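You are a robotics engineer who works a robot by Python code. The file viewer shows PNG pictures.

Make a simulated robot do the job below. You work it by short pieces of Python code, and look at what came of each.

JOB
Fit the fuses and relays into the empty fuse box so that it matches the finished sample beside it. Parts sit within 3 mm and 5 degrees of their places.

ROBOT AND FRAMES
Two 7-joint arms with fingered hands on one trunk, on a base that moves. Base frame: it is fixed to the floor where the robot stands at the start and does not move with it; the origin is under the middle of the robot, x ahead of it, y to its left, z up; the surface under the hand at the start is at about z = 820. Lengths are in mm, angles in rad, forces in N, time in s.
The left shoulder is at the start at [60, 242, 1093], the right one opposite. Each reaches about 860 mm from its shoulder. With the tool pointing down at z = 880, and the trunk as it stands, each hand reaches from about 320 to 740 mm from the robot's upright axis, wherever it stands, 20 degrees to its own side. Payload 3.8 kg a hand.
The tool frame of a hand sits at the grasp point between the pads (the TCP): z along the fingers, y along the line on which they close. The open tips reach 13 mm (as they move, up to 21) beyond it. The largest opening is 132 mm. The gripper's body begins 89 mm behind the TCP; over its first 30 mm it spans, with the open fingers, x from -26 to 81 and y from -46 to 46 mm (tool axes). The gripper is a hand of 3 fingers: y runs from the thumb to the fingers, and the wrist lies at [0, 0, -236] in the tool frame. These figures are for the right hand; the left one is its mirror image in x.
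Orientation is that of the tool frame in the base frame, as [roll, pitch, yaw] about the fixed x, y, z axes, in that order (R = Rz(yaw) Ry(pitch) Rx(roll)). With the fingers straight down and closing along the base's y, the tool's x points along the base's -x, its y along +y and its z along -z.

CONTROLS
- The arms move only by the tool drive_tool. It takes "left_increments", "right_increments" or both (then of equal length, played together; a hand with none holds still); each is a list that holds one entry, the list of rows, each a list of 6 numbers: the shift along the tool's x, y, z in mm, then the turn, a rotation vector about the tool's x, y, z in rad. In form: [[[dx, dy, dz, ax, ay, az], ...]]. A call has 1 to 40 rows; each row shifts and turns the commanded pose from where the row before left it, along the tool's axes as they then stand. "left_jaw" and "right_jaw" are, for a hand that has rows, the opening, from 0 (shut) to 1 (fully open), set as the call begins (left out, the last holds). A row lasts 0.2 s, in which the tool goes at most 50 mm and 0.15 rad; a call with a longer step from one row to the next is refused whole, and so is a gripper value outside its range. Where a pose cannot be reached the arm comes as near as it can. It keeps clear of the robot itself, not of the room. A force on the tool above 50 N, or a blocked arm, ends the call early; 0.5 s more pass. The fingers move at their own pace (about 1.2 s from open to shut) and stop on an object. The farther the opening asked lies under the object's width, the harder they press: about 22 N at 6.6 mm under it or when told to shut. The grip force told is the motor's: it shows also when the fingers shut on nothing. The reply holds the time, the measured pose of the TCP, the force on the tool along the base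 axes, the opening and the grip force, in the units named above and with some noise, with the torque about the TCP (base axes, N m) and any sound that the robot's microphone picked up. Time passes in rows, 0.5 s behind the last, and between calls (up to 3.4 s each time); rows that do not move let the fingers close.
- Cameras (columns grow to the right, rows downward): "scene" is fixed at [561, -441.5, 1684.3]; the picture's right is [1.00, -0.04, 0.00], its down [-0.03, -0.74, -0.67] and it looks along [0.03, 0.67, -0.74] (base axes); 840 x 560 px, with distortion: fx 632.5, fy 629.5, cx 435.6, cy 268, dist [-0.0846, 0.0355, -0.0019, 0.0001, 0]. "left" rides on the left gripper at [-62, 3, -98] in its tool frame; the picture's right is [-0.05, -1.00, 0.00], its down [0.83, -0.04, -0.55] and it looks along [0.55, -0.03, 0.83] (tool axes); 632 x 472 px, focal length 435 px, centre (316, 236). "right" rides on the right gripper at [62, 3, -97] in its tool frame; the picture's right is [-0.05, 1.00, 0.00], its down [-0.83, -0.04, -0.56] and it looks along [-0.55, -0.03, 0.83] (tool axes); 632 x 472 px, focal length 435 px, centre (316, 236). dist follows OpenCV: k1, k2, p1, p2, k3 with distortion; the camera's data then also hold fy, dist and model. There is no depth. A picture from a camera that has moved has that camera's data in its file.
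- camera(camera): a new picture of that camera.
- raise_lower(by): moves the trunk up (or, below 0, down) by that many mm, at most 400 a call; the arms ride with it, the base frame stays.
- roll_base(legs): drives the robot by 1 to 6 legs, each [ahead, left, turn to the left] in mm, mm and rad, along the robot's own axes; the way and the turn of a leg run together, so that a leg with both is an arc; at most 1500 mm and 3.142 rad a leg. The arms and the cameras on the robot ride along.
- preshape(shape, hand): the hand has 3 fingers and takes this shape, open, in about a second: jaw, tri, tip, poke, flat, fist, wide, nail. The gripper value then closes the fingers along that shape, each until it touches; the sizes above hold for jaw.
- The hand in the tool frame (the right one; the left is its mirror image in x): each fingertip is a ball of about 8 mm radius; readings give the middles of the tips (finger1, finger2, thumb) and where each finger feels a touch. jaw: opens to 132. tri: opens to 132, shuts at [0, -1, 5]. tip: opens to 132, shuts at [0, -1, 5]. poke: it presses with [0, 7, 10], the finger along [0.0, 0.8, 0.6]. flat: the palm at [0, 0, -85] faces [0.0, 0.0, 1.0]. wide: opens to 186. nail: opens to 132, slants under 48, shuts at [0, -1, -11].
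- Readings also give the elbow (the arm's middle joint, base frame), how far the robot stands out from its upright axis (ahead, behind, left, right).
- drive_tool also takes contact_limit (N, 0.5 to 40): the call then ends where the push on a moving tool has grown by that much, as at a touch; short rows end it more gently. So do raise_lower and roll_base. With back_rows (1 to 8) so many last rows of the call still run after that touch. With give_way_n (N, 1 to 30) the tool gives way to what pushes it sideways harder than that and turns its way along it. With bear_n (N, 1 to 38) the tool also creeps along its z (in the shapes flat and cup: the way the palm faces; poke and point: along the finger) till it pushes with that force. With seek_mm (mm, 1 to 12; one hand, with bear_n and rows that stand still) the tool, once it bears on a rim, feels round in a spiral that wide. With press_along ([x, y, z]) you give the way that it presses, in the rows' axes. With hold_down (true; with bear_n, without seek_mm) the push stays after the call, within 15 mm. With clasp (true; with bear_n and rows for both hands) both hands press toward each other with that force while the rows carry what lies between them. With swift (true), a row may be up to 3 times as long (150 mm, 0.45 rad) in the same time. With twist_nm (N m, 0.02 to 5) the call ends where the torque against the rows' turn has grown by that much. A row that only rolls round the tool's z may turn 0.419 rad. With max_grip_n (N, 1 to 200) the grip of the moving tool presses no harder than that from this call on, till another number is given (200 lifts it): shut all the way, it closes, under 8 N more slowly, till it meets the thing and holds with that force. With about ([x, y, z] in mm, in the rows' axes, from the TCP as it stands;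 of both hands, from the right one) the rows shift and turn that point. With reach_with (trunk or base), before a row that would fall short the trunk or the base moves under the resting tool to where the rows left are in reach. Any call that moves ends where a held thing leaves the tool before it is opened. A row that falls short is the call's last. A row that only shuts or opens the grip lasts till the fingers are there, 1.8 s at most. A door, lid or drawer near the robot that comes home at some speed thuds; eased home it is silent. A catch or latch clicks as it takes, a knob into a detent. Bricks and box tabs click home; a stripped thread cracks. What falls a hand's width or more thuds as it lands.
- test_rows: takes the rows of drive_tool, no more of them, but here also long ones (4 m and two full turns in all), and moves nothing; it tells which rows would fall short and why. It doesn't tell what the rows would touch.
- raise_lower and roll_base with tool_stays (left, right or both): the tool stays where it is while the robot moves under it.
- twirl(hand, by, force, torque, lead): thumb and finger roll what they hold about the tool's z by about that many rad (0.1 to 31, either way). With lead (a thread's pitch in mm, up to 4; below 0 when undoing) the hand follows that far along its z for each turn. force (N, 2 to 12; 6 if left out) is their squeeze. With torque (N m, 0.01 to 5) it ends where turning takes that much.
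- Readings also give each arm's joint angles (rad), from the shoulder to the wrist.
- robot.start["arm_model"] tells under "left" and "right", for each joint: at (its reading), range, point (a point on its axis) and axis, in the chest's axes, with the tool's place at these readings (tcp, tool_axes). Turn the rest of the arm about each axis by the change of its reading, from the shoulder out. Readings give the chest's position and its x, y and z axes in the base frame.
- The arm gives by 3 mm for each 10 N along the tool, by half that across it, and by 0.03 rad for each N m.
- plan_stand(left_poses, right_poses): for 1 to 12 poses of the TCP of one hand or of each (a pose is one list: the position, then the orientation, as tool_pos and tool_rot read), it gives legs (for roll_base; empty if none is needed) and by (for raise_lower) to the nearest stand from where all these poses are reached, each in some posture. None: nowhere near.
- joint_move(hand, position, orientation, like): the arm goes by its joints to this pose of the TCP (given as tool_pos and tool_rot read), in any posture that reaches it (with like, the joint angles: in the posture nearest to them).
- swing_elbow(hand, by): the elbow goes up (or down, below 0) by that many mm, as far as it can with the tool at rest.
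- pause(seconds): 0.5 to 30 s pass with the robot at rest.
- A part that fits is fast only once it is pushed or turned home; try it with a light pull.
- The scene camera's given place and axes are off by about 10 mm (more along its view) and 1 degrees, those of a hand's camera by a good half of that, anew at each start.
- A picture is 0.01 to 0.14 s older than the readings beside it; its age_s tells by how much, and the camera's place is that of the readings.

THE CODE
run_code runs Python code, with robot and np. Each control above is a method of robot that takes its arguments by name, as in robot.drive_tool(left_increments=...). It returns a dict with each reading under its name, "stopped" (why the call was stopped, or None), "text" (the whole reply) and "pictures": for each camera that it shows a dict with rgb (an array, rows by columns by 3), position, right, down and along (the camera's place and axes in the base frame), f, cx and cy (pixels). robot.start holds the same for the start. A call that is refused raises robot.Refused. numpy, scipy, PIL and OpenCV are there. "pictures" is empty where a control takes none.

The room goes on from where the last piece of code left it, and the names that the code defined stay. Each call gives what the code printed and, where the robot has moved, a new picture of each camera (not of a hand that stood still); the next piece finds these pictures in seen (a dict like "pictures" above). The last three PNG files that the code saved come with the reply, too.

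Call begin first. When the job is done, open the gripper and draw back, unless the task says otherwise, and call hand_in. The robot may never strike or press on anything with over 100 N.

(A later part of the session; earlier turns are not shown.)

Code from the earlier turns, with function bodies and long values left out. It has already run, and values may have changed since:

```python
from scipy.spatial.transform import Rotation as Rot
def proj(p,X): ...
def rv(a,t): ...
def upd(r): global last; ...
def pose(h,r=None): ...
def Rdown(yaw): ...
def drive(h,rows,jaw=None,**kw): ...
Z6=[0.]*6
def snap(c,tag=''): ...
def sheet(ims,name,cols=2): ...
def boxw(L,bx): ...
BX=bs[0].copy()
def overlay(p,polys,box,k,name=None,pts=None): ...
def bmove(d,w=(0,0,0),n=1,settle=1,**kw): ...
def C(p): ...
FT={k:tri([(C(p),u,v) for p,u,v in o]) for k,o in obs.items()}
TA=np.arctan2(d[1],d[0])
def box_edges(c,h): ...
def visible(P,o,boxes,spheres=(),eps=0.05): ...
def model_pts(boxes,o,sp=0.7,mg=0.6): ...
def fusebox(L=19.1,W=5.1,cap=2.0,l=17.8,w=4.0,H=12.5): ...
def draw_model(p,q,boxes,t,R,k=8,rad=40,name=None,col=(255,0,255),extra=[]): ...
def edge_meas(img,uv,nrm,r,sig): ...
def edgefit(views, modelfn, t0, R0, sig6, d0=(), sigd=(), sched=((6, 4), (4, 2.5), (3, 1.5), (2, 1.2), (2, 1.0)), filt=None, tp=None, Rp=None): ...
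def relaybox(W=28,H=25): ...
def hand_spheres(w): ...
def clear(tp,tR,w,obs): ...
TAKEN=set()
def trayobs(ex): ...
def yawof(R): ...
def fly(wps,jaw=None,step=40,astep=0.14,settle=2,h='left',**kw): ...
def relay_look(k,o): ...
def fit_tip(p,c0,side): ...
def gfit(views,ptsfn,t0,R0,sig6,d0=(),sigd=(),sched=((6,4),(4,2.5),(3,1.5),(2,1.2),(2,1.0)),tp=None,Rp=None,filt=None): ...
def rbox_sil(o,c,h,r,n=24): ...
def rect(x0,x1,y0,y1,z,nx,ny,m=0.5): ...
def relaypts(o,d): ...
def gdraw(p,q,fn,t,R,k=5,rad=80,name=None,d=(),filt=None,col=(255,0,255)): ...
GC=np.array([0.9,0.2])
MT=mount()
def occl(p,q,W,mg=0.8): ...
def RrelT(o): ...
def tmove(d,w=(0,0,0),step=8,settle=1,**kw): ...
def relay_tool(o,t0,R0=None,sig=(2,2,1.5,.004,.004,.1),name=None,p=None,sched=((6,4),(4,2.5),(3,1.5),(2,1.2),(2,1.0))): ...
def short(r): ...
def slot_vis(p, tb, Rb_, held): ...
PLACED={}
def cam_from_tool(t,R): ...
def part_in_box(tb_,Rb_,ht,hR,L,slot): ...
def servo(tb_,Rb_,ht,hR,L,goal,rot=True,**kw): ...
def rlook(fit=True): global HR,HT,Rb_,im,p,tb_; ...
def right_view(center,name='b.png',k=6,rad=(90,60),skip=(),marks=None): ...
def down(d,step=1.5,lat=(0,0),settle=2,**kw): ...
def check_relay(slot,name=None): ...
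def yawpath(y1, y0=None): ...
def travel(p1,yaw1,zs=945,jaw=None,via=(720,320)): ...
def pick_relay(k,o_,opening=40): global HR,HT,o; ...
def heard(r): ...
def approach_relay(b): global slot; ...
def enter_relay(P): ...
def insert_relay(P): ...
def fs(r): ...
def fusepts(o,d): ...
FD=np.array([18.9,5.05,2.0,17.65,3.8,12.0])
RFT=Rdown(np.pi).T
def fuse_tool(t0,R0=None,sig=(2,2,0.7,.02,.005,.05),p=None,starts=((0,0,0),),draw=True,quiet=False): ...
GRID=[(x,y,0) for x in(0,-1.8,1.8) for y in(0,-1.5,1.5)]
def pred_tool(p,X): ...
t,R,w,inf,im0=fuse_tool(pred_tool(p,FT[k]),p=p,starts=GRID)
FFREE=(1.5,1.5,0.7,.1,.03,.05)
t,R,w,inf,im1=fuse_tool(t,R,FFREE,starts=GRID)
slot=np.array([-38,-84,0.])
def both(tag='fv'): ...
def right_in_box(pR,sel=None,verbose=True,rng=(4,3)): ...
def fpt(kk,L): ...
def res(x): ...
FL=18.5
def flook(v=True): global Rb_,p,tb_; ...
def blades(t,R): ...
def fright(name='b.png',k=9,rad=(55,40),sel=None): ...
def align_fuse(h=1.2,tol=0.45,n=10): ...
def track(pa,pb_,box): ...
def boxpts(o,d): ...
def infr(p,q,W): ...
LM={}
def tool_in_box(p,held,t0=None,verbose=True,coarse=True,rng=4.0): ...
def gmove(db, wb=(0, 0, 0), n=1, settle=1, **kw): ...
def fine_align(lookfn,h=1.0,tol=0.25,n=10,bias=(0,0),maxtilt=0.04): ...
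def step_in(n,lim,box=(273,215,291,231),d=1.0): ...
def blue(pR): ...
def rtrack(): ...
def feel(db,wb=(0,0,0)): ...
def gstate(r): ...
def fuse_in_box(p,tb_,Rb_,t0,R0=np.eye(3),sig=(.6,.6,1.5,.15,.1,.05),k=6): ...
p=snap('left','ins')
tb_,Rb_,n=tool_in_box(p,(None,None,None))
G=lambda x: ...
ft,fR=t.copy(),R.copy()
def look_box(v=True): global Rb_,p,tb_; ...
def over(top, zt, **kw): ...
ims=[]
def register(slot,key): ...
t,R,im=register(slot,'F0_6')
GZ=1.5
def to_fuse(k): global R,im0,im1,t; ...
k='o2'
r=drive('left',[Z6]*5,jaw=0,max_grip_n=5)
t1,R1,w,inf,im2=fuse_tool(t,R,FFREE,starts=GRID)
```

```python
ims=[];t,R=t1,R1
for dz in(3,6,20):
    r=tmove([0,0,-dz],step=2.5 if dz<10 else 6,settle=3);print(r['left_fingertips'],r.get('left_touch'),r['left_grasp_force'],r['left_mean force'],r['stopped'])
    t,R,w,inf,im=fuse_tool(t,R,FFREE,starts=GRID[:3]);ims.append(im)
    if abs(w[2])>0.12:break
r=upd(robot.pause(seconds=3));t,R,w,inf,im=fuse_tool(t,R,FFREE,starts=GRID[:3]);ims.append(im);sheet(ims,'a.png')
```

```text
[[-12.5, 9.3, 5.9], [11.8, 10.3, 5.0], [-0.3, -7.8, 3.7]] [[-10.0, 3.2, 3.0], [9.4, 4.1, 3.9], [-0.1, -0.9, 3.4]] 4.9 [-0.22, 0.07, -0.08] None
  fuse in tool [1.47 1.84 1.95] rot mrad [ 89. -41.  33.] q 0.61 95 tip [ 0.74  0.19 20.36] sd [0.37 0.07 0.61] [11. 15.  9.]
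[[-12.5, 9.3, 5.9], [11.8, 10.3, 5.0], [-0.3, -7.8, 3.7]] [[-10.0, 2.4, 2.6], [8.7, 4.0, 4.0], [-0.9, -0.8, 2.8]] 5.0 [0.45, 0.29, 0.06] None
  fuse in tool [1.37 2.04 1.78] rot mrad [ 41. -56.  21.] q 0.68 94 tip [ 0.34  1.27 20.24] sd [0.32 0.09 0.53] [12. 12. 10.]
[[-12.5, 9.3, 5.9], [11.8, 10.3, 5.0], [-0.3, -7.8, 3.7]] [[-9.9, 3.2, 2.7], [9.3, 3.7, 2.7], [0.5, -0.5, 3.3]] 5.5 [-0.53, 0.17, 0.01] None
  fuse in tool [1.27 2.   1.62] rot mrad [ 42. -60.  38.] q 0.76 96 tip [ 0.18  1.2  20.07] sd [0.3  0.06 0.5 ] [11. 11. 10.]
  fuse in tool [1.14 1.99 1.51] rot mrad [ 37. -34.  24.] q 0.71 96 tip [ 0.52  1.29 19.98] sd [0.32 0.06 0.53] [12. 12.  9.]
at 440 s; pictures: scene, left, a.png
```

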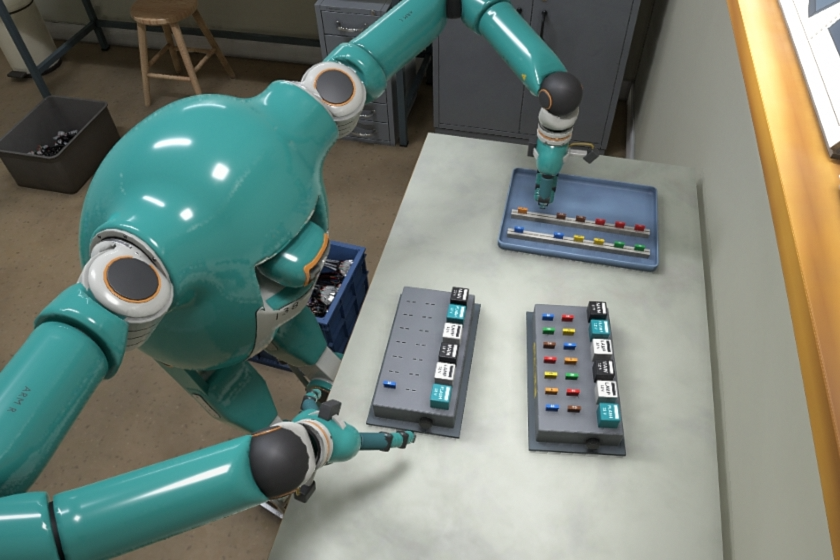

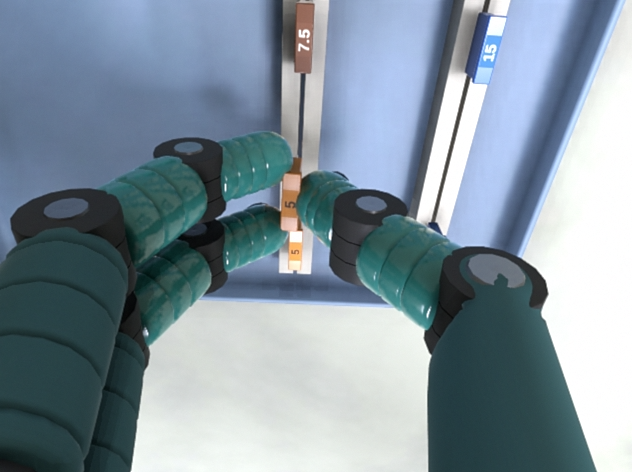

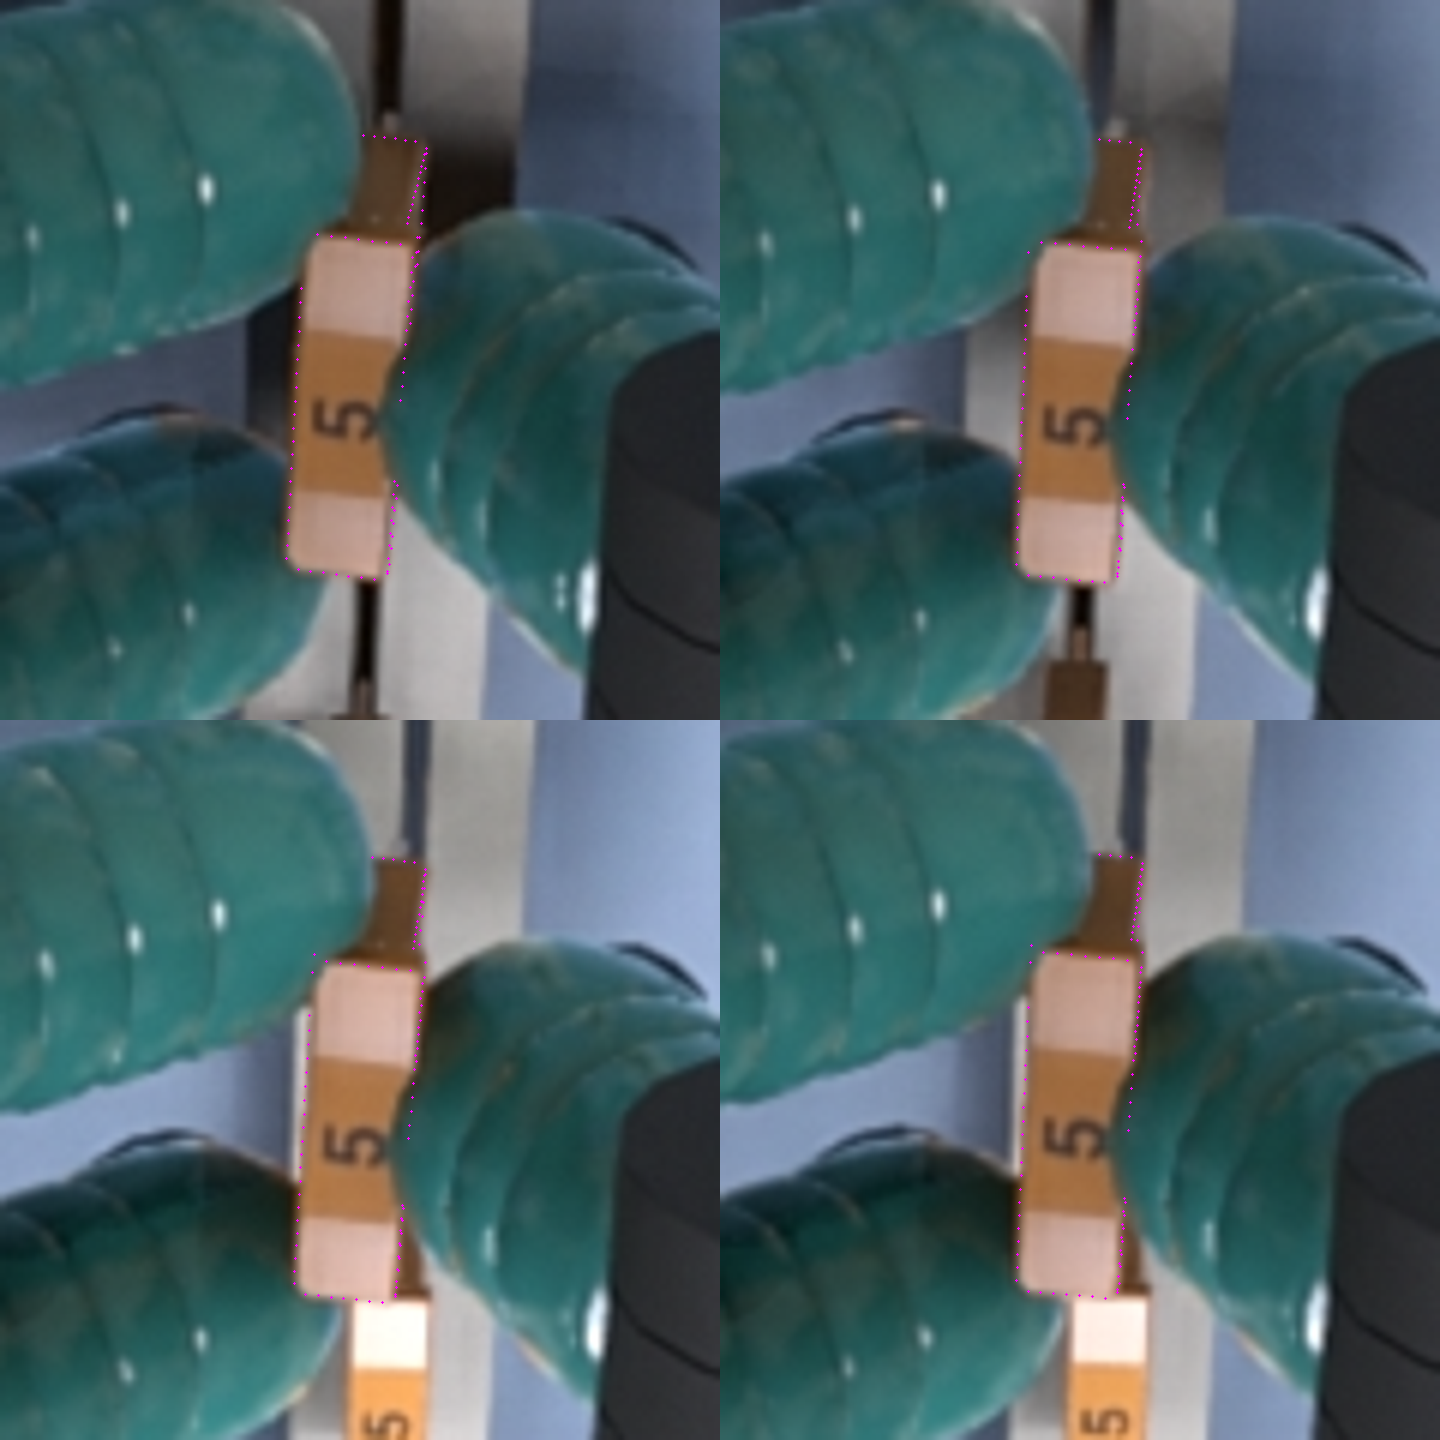

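```python
TAKEN.add(k);HT,HR=t,R
LM['F0_6']=(np.array([-38,-84,11.7]),np.eye(3))
_boxpts=boxpts
def boxpts(o,d):
    P,T,V,W=_boxpts(o,d);return P,T,V&(P[:,0]<-56),W
def bladepts(o,d):
    P=[];T=[]
    for s in(-4.7,4.7):
        for a,b,n in(((s-2.55,-13.3),(s-2.55,-17.2),7),((s+2.55,-13.3),(s+2.55,-17.2),7),((s-1.4,-18.5),(s+1.4,-18.5),5)):
            a=np.array([a[0],0,a[1]]);b=np.array([b[0],0,b[1]]);tv=(b-a)/np.linalg.norm(b-a)
            if tv[2]!=0:
                out=np.sign(a[0]-s);a=a+[0,-0.3*np.sign(o[1])*np.sign(out*(o[0]-a[0]))*-1,0]*np.array([0,-1,0]);b=np.array([b[0],a[1],b[2]])
            P.append(a+np.outer(np.linspace(0,1,n),b-a));T.append(np.tile(tv,(n,1)))
    P,T=np.vstack(P),np.vstack(T);return P,T,np.ones(len(P),bool),np.full(len(P),1.5)
def anypts(o,d):
    # left camera sits above the cap, right camera beside it
    A=fusepts(o,());B=bladepts(o,d);top=o[2]>0.6*np.linalg.norm(o)
    return np.vstack([A[0],B[0]]),np.vstack([A[1],B[1]]),np.r_[A[2]&top,B[2]&(not top)],np.r_[A[3]*0.5,B[3]]
def to_tool(c,tb,Rb):
    o=dict(c);o['position']=Rb.T@(c['position']-tb)
    for k_ in('right','down','along'):o[k_]=Rb.T@c[k_]
    return o
def anyfilt(p,q,W):
    if p['cam']=='left':return occl(p,q,W,0.3)
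    u=proj(q,W);lim=proj(q,np.array([[0,-13.,14.8],[12,10,14.8],[-12,10,14.8]]))[:,1].min();return u[:,1]<lim-1.2
RREF={}
RBOX=[(55,100,115,150),(125,115,195,185),(310,50,375,110),(300,160,360,205)]
def right_pose(pR,verbose=True):
    if not RREF:
        RREF['rc']=right_in_box(pR,rng=(6,5));RREF['p']=pR
    sh=np.array([track(RREF['p'],pR,b) for b in RBOX]);m=np.median(sh[:,:2],0)
    if verbose:print('  right shift',m,sh[:,:2].std(0),sh[:,2].min().round(2))
    assert sh[:,2].min()>0.8
    c=dict(RREF['rc']);c['position']=c['position']-(m[0]*c['right']+m[1]*c['down'])*185/434.7;return c
SPOT=np.array([-46,-72,59.])
def measure(yaws=(0.7,-0.75,-0.1),name='a.png'):
    global HT,HR
    views=[]
    for i,yw in enumerate(yaws):
        if i==0 and pose('left')[0][1]>250:travel(boxw(SPOT,BX)[0],np.pi+BX[3]+yw,zs=928,via=(680,300))
        else:fly([(boxw(SPOT,BX)[0],Rdown(np.pi+BX[3]+yw))],settle=3)
        pL,pR=both();tb,Rb,n=tool_in_box(pL,(HT,HR,fusebox(*FD)));views.append((pR,to_tool(right_pose(pR),tb,Rb)))
    views.append((pL,MT))
    t0,R0,w,inf,_=fuse_tool(HT,HR,(1,1,0.5,.05,.01,.04),p=pL,starts=GRID[:3],draw=False)
    best=None
    for s0 in((0,0,0),(0.7,0,0),(-0.7,0,0),(0,0,1),(0,0,-1)):
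        o_=gfit(views,anypts,t0+s0,R0,(1.5,1.5,1.5,.08,.08,.06),filt=anyfilt,tp=t0,sched=((3,2),(2.5,1.5),(2,1.0),(1.5,1.0)))
        if best is None or o_[3]['cost']<best[3]['cost']:best=o_
    HT,HR,d,inf=best;print('  MEASURED',HT,(Rot.from_matrix(HR@RFT.T).as_rotvec()*1000).round(0),'tip',HT+HR@[0,0,-FL],'q',round(inf['q'],2),inf['n'])
    ims=[]
    for pp,q in views:
        if pp['cam']=='left':ims.append(gdraw(pp,q,anypts,HT,HR,k=4,rad=50,filt=anyfilt))
        else:
            c=proj(q,HT+HR@[0,0,-14])[0].round();ims.append(overlay(pp,[(proj(q,b),(255,0,255)) for b in blades(HT,HR)],(c[0]-25,c[1]-25,c[0]+25,c[1]+25),8)[::-1,::-1])
    sheet(ims,name,4);return inf
inf=measure()
```

```text
tool in box [-46.58 -73.51  59.45] vs read [ 0.77 -0.03 -0.36] drot [-0.1 -0.  -1.5] slots 6 / 7 edges 76 0.19
  right cam (1.0, -0.5) 10 / 17 [-0.5  2.   1.3] [ 1.32 -0.82  0.61] 0.18
  right shift [0. 0.] [0. 0.] 1.0
  tool in box [-45.7  -70.95  57.61] vs read [-0.28 -1.18 -0.07] drot [-2.3 -0.1 -0.6] slots 4 / 4 edges 74 0.23
  right shift [0.06 0.06] [0.2  0.42] 0.87
  tool in box [-45.41 -72.79  57.79] vs read [ 1.36 -0.58  0.2 ] drot [-1.6 -0.7 -0.4] slots 10 / 12 edges 79 0.3
  right shift [0. 0.] [0.99 0.65] 0.84
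  fuse in tool [1.09 1.75 1.39] rot mrad [ 58. -30.  68.] q 0.66 76 tip [ 0.57  0.66 19.85] sd [0.26 0.05 0.42] [14.  8.  8.]
  MEASURED [0.38 1.64 0.26] [ 48. -23.  79.] tip [-0.01  0.73 18.73] q 0.63 155
at 449 s; pictures: scene, left, a.png
```

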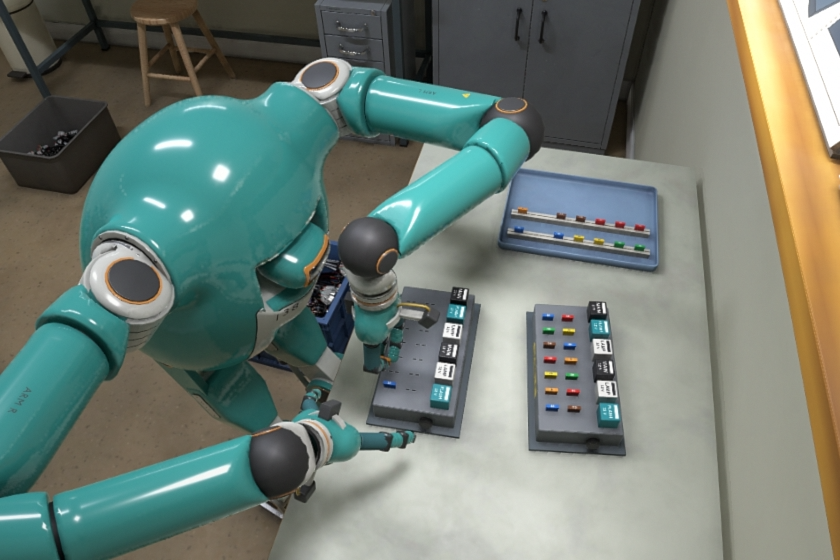

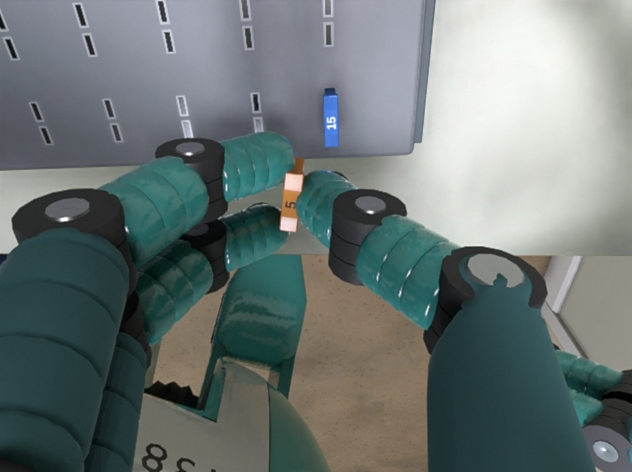

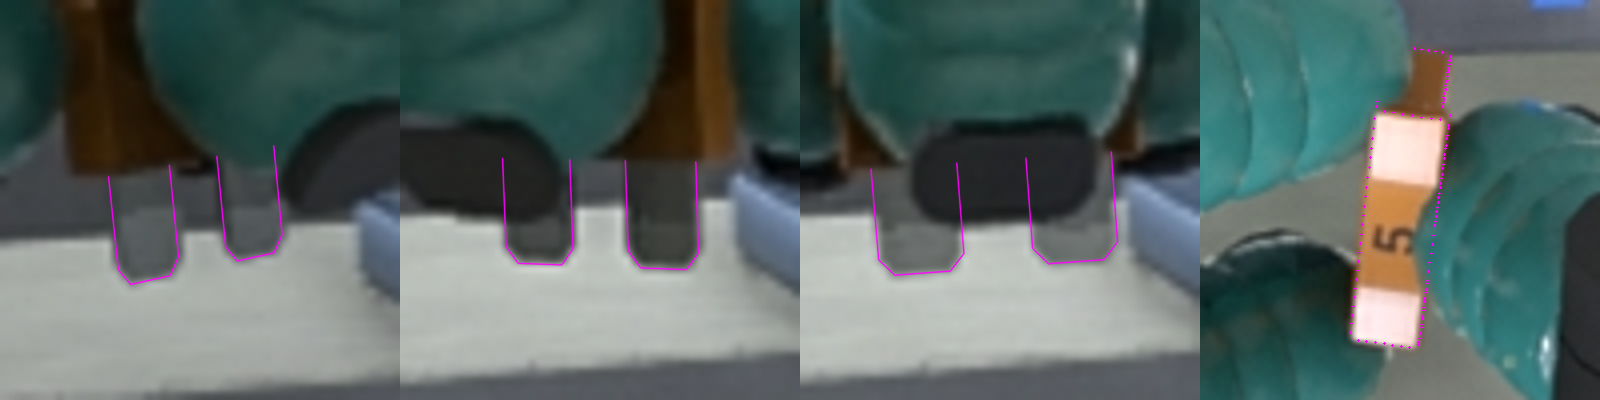

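```python
SPOT=np.array([-46,-72,55.5])
def flook(v=True):
    global tb_,Rb_,p,HT,HR,imf
    p=snap('left','ins');tb_,Rb_,n=tool_in_box(p,(HT,HR,fusebox(*FD)),verbose=v)
    fl=lambda p,q,W:occl(p,q,W,0.3)
    t,R,d,inf=gfit([(p,MT)],fusepts,HT,HR,(.5,1,.08,.015,.006,.05),tp=HT0,Rp=HR0,filt=fl,sched=((3,2),(2,1.2),(2,1.0)))
    HT,HR=t,R;imf=gdraw(p,MT,fusepts,HT,HR,k=5,rad=55,filt=fl);p['fq']=inf['q']
    P=tb_+Rb_@(HT+HR@[0,0,-FL]);w=Rot.from_matrix(Rb_@HR).as_rotvec()
    print('  TIP',P-slot,'rot',(w*1000).round(0),'| hand drift',HT-HT0,(Rot.from_matrix(HR@HR0.T).as_rotvec()*1000).round(0),'q',round(inf['q'],2),'slots',n,'e',round(p['erms'],2))
    return P,w
def approach_fuse(row,col):
    global slot,HT0,HR0
    slot=np.array([(-38,-6)[row],84-28*col,0.]);HT0,HR0=HT.copy(),HR.copy()
    Rn=rv([0,0,1],BX[3])@HR.T
    fly([(boxw(slot+[0,0,18],BX)[0]-Rn@(HT+HR@[0,0,-FL]),Rn)]);P,w=flook();assert np.abs(P-slot)[:2].max()<3.5 and p['fq']>0.45
    servo(tb_,Rb_,HT,HR,FL,slot+[0,0,8],rot=np.abs(w).max()>0.015);P,w=flook();assert np.abs(P-slot)[:2].max()<2.5
    servo(tb_,Rb_,HT,HR,FL,slot+[0,0,2.5],rot=False,contact_limit=3)
    return fine_align(lambda:flook(False),h=1.4,tol=0.3)
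P=approach_fuse(0,5);pR,im2=right_view(slot+[0,0,9],name=None,k=5,rad=(55,55));sheet([imf,G(im2)],'a.png')
```

```text
tool in box [-38.1  -57.29  35.5 ] vs read [ 0.45 -0.35  0.15] drot [ 1.1  1.4 -0.1] slots 11 / 11 edges 46 0.19
  TIP [-0.78  0.49 16.83] rot [ 4.  5. 10.] | hand drift [0.05 0.1  0.01] [-7. -1. -9.] q 0.6 slots 11 e 0.19
  tool in box [-36.67 -57.78  26.66] vs read [ 0.58 -0.76 -0.13] drot [-0.   1.6 -1.1] slots 11 / 12 edges 29 0.11
  TIP [ 0.66 -0.47  8.  ] rot [-19.   6.   1.] | hand drift [ 0.05  0.06 -0.  ] [17.  1.  0.] q 0.49 slots 11 e 0.11
  TIP [-0.14 -0.39  1.92] rot [-13.   6.   5.] | hand drift [0.05 0.1  0.  ] [11.  1. -5.] q 0.5 slots 10 e 0.19
  TIP [0.13 0.39 2.36] rot [12.  0.  6.] | hand drift [0.05 0.09 0.  ] [11.  2. -5.] q 0.48 slots 10 e 0.2
  TIP [-0.02 -0.13  1.3 ] rot [-10.   8.   9.] | hand drift [ 0.1  -0.35 -0.02] [14.  3. -8.] q 0.49 slots 10 e 0.24
at 452 s; pictures: scene, left, a.png
```

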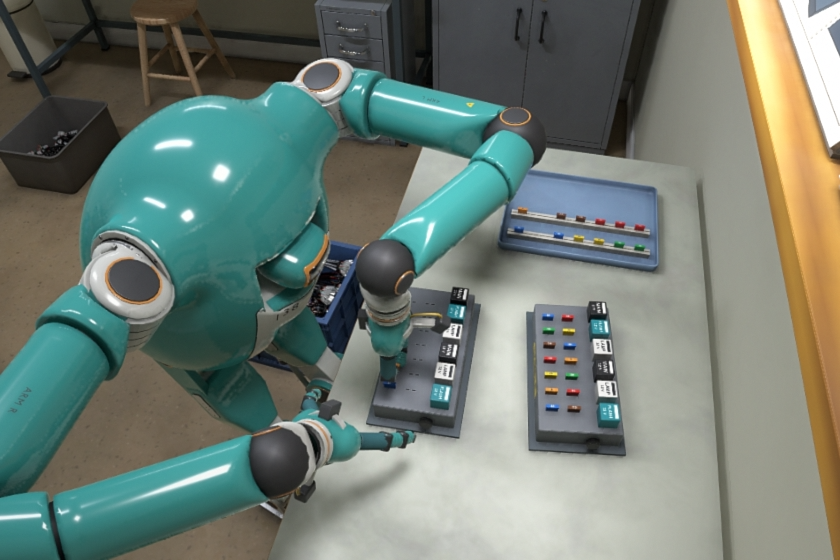

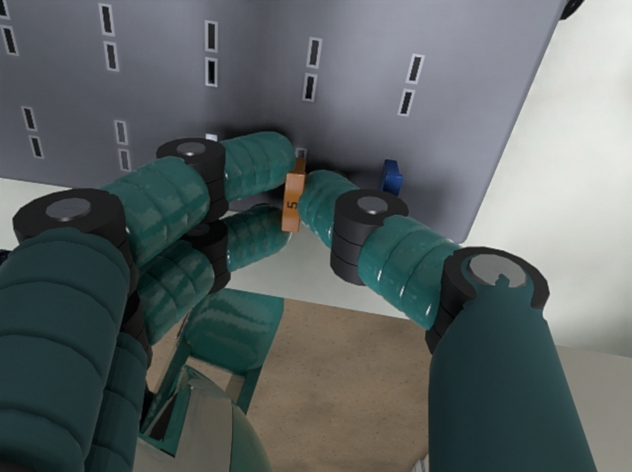

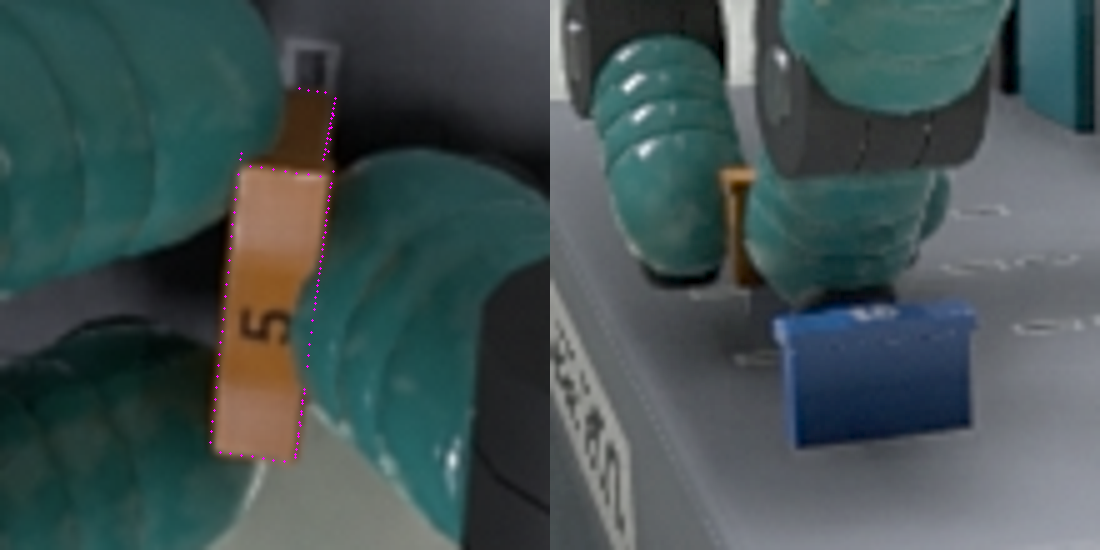

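```python
def flook2():
    global tb_,Rb_,p,HT,HR,imf
    p=snap('left','ins');tb_,Rb_,n=tool_in_box(p,(HT,HR,fusebox(*FD)),verbose=False)
    fl=lambda p,q,W:occl(p,q,W,0.3)
    t,R,d,inf=gfit([(p,MT)],fusepts,HT,HR,(.1,1,1.5,.04,.02,.06),tp=HT0,Rp=HR0,filt=fl,sched=((4,2.5),(3,2),(2,1.2),(2,1.0)))
    HT,HR=t,R;imf=gdraw(p,MT,fusepts,HT,HR,k=5,rad=55,filt=fl);p['fq']=inf['q']
    P=tb_+Rb_@(HT+HR@[0,0,-FL]);w=Rot.from_matrix(Rb_@HR).as_rotvec()
    print('  TIP',P-slot,'rot',(w*1000).round(0),'| drift',HT-HT0,(Rot.from_matrix(HR@HR0.T).as_rotvec()*1000).round(0),'q',round(inf['q'],2),end=' ')
    return P,w
def push_in(n=9,fmax=5.0,dmax=2.6):
    ims=[]
    for i in range(n):
        r=down(1.2,step=1.2,settle=3);P,w=flook2();F=rv([0,0,1],BX[3]).T@np.array(r['left_mean force']);print('F',F.round(1),heard(r),r['stopped'] or '');ims.append(imf)
        if F[2]>fmax or heard(r) or P[2]<-dmax or np.abs(w).max()>0.13 or (HT-HT0)[2]<-1.8:break
    return P,w,F,ims
P,w,F,ims=push_in();sheet(ims[-3:],'a.png',3)
```

```text
TIP [-0.13 -0.42  0.62] rot [-14.  12.  11.] | drift [ 0.03 -0.36 -0.15] [18.  9. -9.] q 0.62 F [0.1 0.3 0.3] [] 
  TIP [-0.25 -0.4  -0.22] rot [-13.  17.   2.] | drift [ 0.02 -0.36 -0.12] [15. 12. -0.] q 0.68 F [0.1 0.5 0.7] [] 
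  TIP [-0.31 -0.71 -0.72] rot [ 4. 17.  1.] | drift [ 0.04 -0.38 -0.57] [-1. 11.  0.] q 0.73 F [-0.4  0.2  1.4] [] 
  TIP [-0.35 -0.55 -1.52] rot [-4. 25.  1.] | drift [ 0.03 -0.21 -0.84] [ 7. 19.  1.] q 0.69 F [-0.1  0.2  1.8] [] 
  TIP [-0.53 -0.46 -2.17] rot [-8. 21.  0.] | drift [ 0.05 -0.1  -1.57] [12. 17.  1.] q 0.7 F [-0.1  0.3  2.2] [] 
  TIP [-0.78 -0.47 -2.6 ] rot [-7. 24. -1.] | drift [ 0.05 -0.09 -1.84] [10. 20.  3.] q 0.73 F [-0.1  0.1  4.2] []
at 458 s; pictures: scene, left, a.png
```

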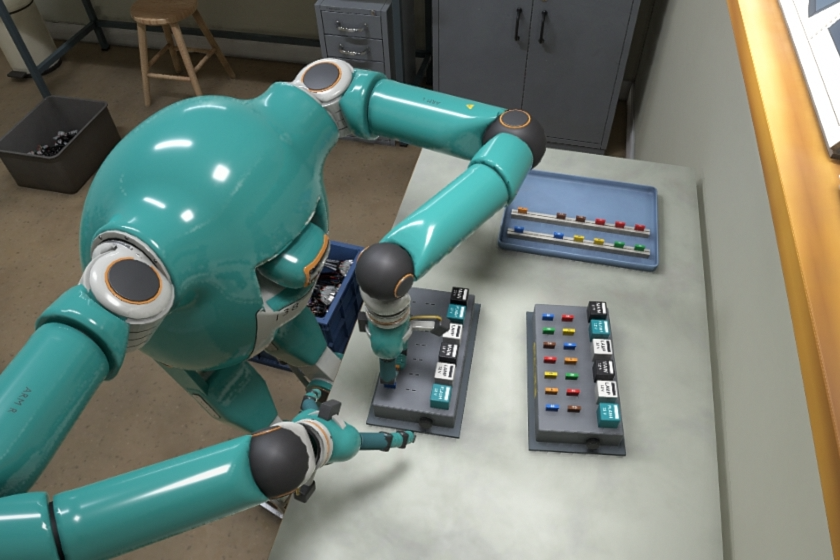

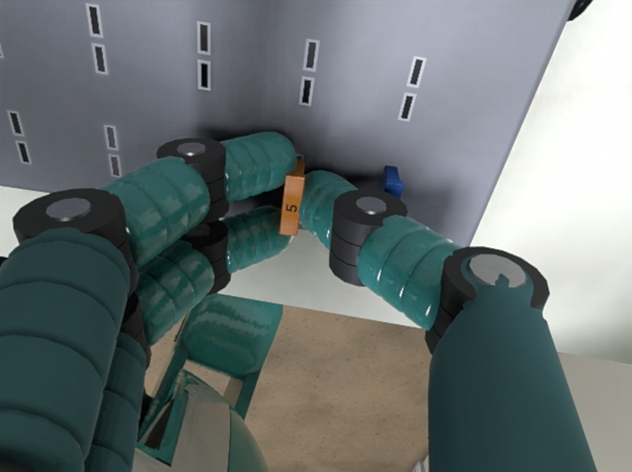

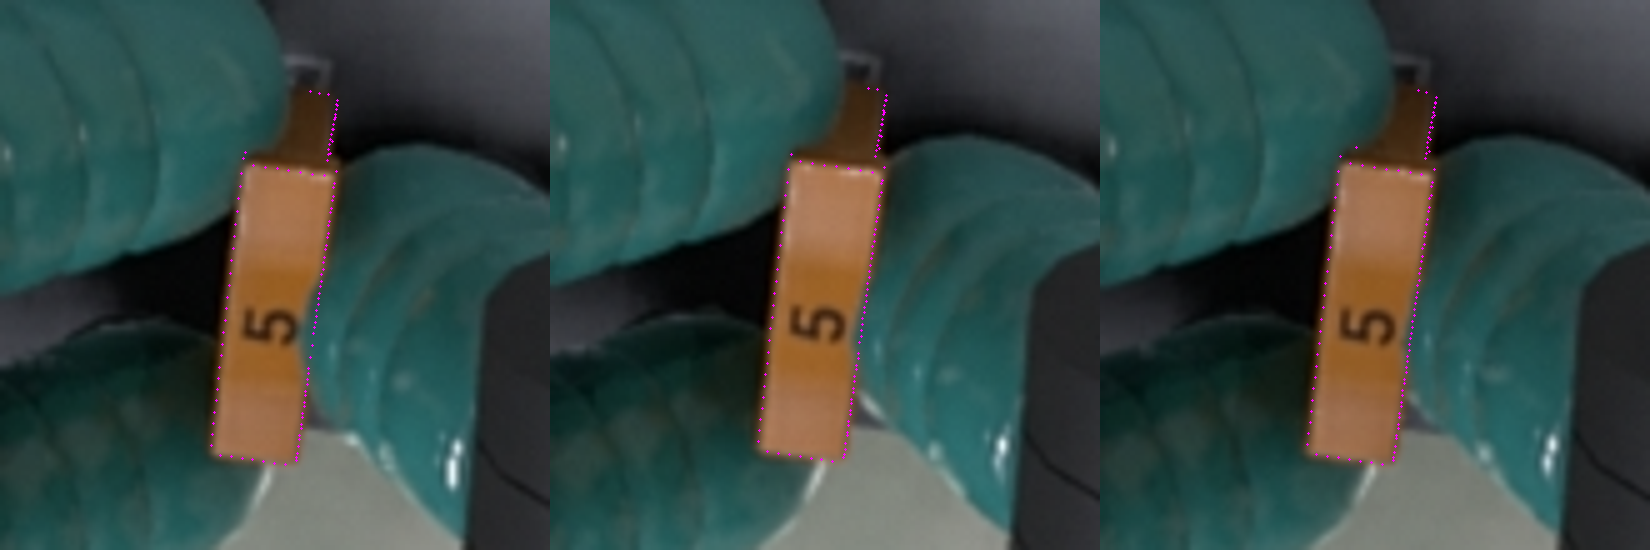

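```python
def release(P):
    global ft,fR,imr
    top=tb_+Rb_@HT;Rf=Rb_@HR
    r=drive('left',[Z6]*1,jaw=0,max_grip_n=1)
    r=down(-1.5,step=1.5,settle=1,jaw=11/132,max_grip_n=5);fs(r)
    r=down(-18,step=4.5,settle=2);fs(r)
    look_box();ft,fR,imr=fuse_in_box(p,tb_,Rb_,top,Rf,sig=(.3,.8,1.5,.06,.03,.05))
release(P);pR,im2=right_view(slot+[0,0,9],name=None,k=6,rad=(50,50));sheet([imr,G(im2)],'a.png')
```

```text
t 459.8 pos [509.2, 75.1, 880.4] F [0.4, -0.1, 0.6] T [0.0, 0.0, -0.01] w 8.6 g 0.1  []
   t 461.1 pos [511.3, 73.6, 899.0] F [-0.06, -0.18, -0.09] T [-0.01, 0.01, 0.0] w 11.2 g 0.0  []
  tool in box [-36.56 -58.35  32.15] vs read [ 0.37 -0.89 -0.3 ] drot [ 0.6  2.1 -1.7] slots 11 / 14 edges 30 0.51
  fuse top - slot [-0.24  0.48 15.87] rot [-5. 14.  3.] q 0.75 127 sd [0.24 0.05 0.53]
at 461 s; pictures: scene, left, a.png
```

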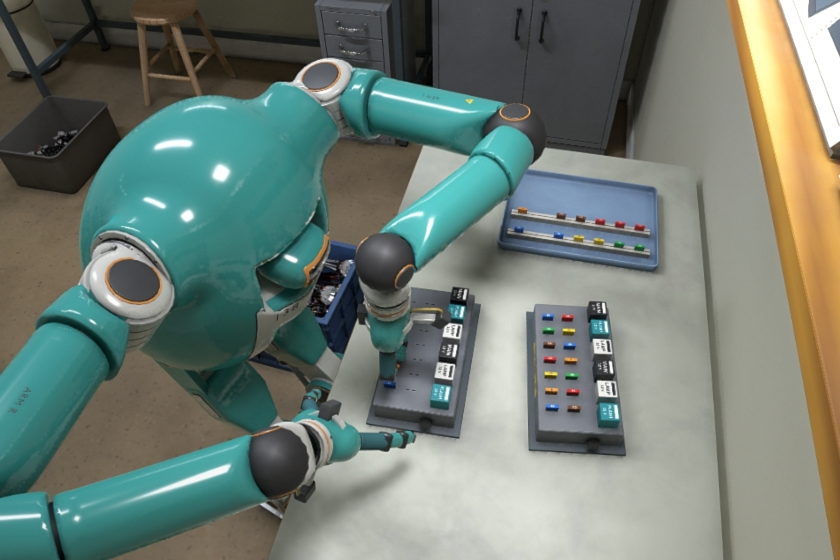

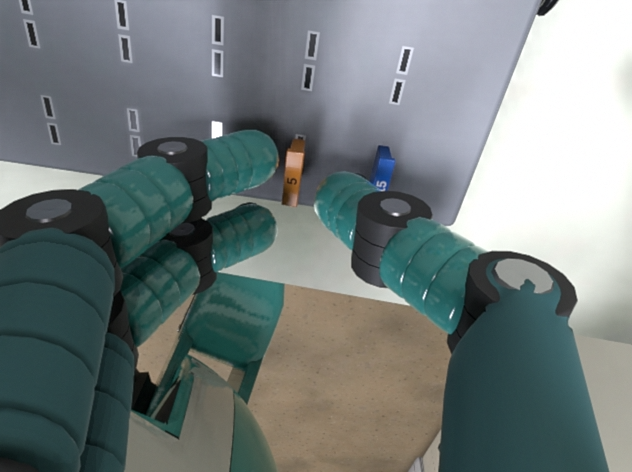

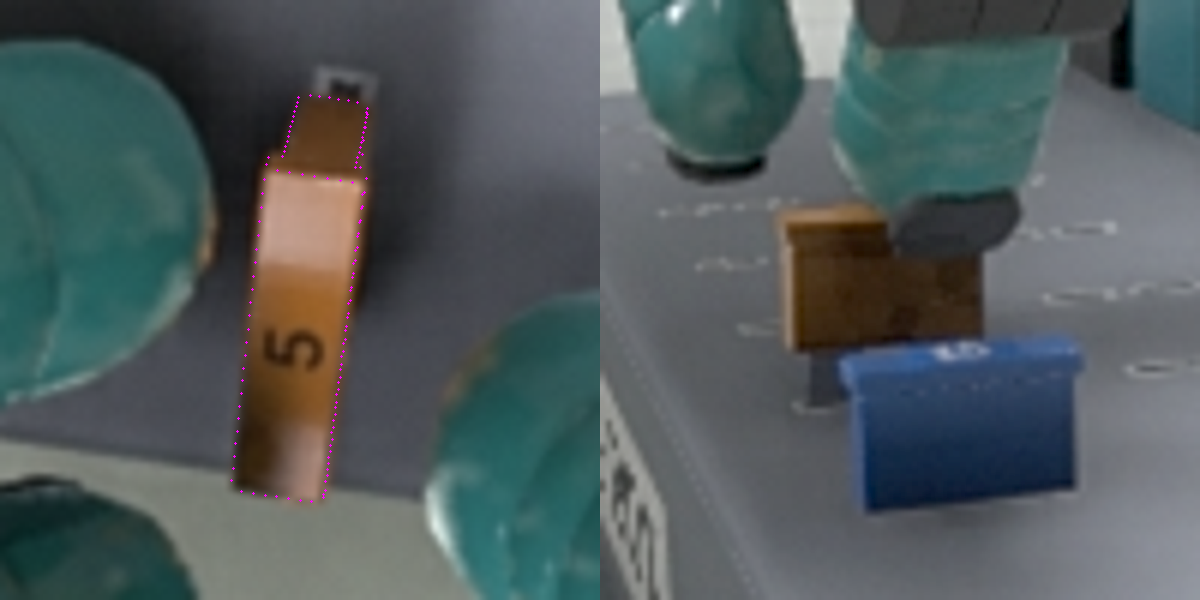

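```python
def vpush(key):
    top=np.array([slot[0]+0.5*(ft-slot)[0],slot[1]+0.7*(ft-slot)[1]+0.3,ft[2]])
    over(top,19);r=drive('left',[Z6]*4,jaw=0,max_grip_n=1.5);tp=np.array(r['left_fingertips']);assert tp[:2,1].max()<8 and tp[2,1]>-8.5,tp
    look_box(False)
    for i in range(4):
        over(top,15.5);look_box(False);e=Rb_.T@(top-tb_)-[GC[0],GC[1],15.5]
        if abs(e[0])<0.9 and abs(e[1])<0.8:break
    print('  V offset',e);snapd=False;log=[]
    r=down(e[2]+3,step=1.5,settle=1,contact_limit=6)
    for i in range(16):
        r=down(1.5,step=1.5,settle=3);F=r['left_mean force'];snapd=snapd or bool(heard(r));log.append((round(F[2],1),'snap' if heard(r) else ''))
        if (snapd and F[2]>11) or F[2]>16 or np.hypot(F[0],F[1])>5:break
    look_box(False);print('  push',log,'tool',tb_-slot,r.get('left_touch'))
    r=down(-9,step=2.5,settle=0);r=down(-18,step=8,jaw=24/132,max_grip_n=200,settle=3)
    t,R,im=register(slot,key);pR,im2=right_view(slot+[0,0,9],name=None,k=6,rad=(50,50));sheet([im,G(im2)],'b.png')
    assert snapd and abs(t[2]-11.7)<1.2
    LM[key]=(slot+[0,0,11.7],np.eye(3))
vpush('F0_5')
```

```text
V offset [-0.23 -0.37 -0.55]
  push [(2.4, ''), (4.5, ''), (5.7, ''), (8.1, ''), (7.8, ''), (7.3, 'snap'), (9.3, ''), (11.2, '')] tool [ 0.84  0.28 21.95] [[-10.4, 1.1, 10.0], [8.5, 0.9, 8.9], [-0.4, -3.5, 9.1]]
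  tool in box [-37.56 -54.95  44.15] vs read [ 0.65 -0.52 -0.02] drot [-0.9  0.5 -0.1] slots 11 / 13 edges 46 0.12
  fuse top - slot [ 0.26  0.1  11.58] rot [-7. 31.  3.] q 1.0 96 sd [0.23 0.04 0.51]
at 474 s; pictures: scene, left, b.png
```

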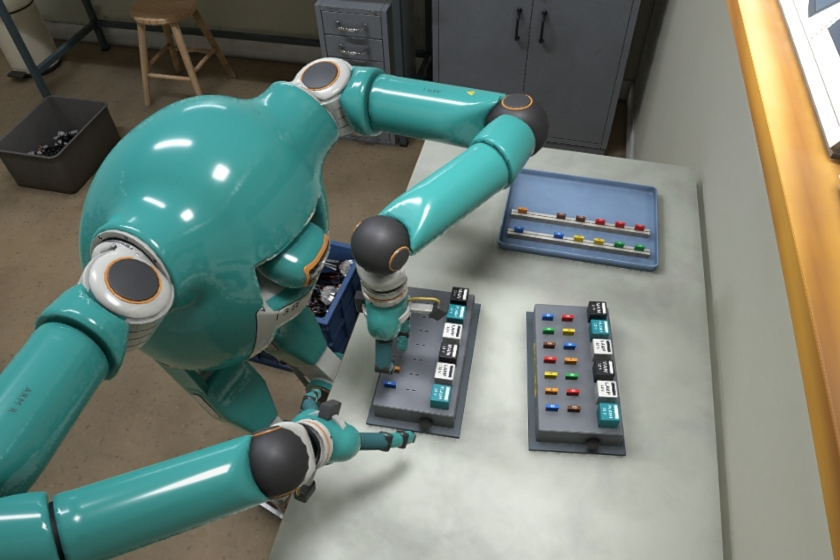

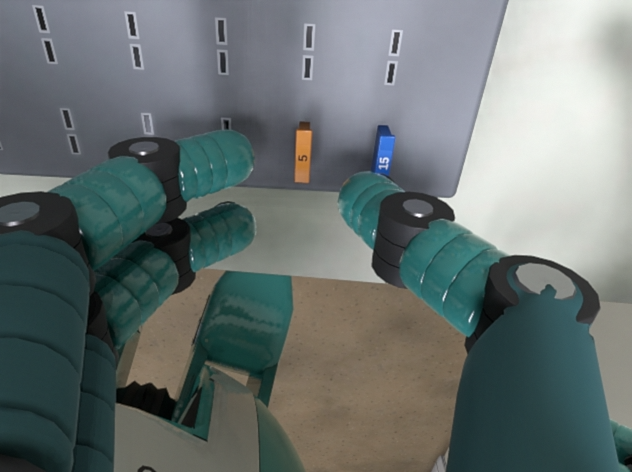

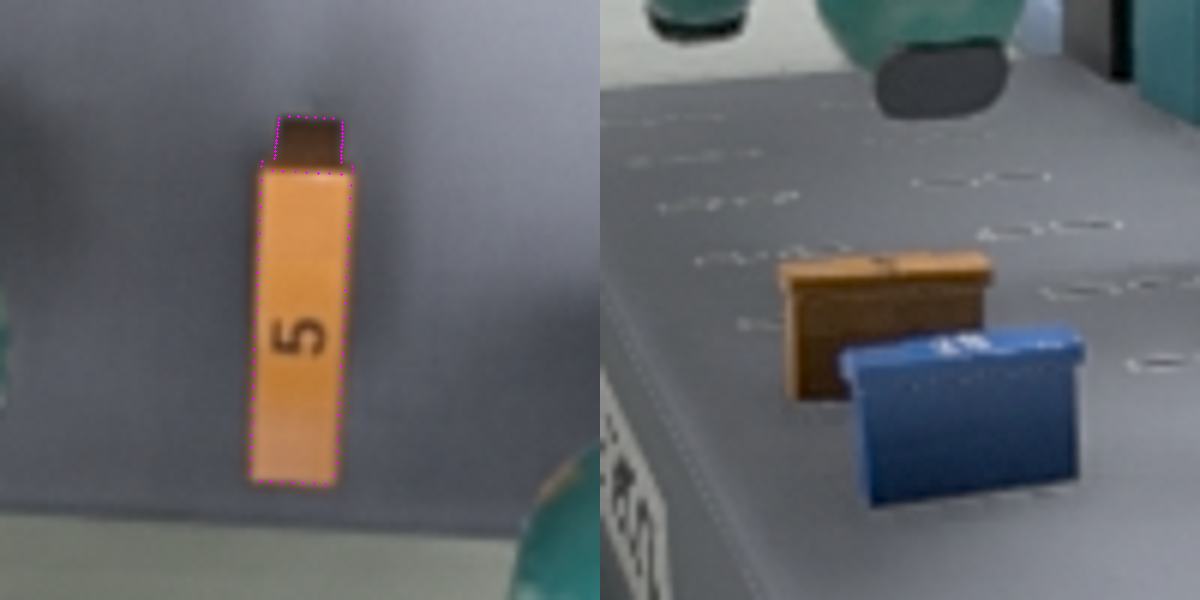

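```python
import inspect
k='y4'; to_fuse(k)
r=drive('left',[Z6]*5,jaw=0,max_grip_n=5); fs(r); print(r.get('left_touch'))
t,R,w,inf,im=fuse_tool(t,R,FFREE,starts=GRID)
sheet([im0,im1,im],'a.png')
```

```text
fuse in tool [ 0.4   0.67 28.34] rot mrad [ 2. -4. -5.] q 0.69 124 tip [ 0.33  0.62 46.84] sd [0.28 0.06 0.55] [9. 5. 7.]
  fuse in tool [ 1.59  0.24 11.84] rot mrad [ 1. -4. -7.] q 0.71 98 tip [ 1.52  0.22 30.34] sd [0.29 0.04 0.51] [10.  5.  6.]
  fuse in tool [1.98 0.11 0.64] rot mrad [-2. -4. -7.] q 0.78 98 tip [ 1.9   0.15 19.14] sd [0.28 0.04 0.47] [9. 5. 5.]
  fuse in tool [0.78 0.4  1.62] rot mrad [ -2.  -4. -10.] q 0.7 103 tip [ 0.7   0.43 20.12] sd [0.29 0.04 0.48] [9. 5. 6.]
   t 481.6 pos [859.2, 370.4, 849.9] F [0.18, 0.54, -0.13] T [0.04, -0.05, 0.0] w 0.8 g 5.1  []
[[-8.9, 3.3, 5.8], [10.0, 4.0, 6.2], [-0.4, -2.3, 1.5]]
  fuse in tool [0.83 0.82 1.78] rot mrad [-12.  -6.   9.] q 0.61 66 tip [ 0.72  1.03 20.28] sd [0.41 0.05 0.65] [17. 30.  9.]
at 482 s; pictures: scene, left, a.png
```

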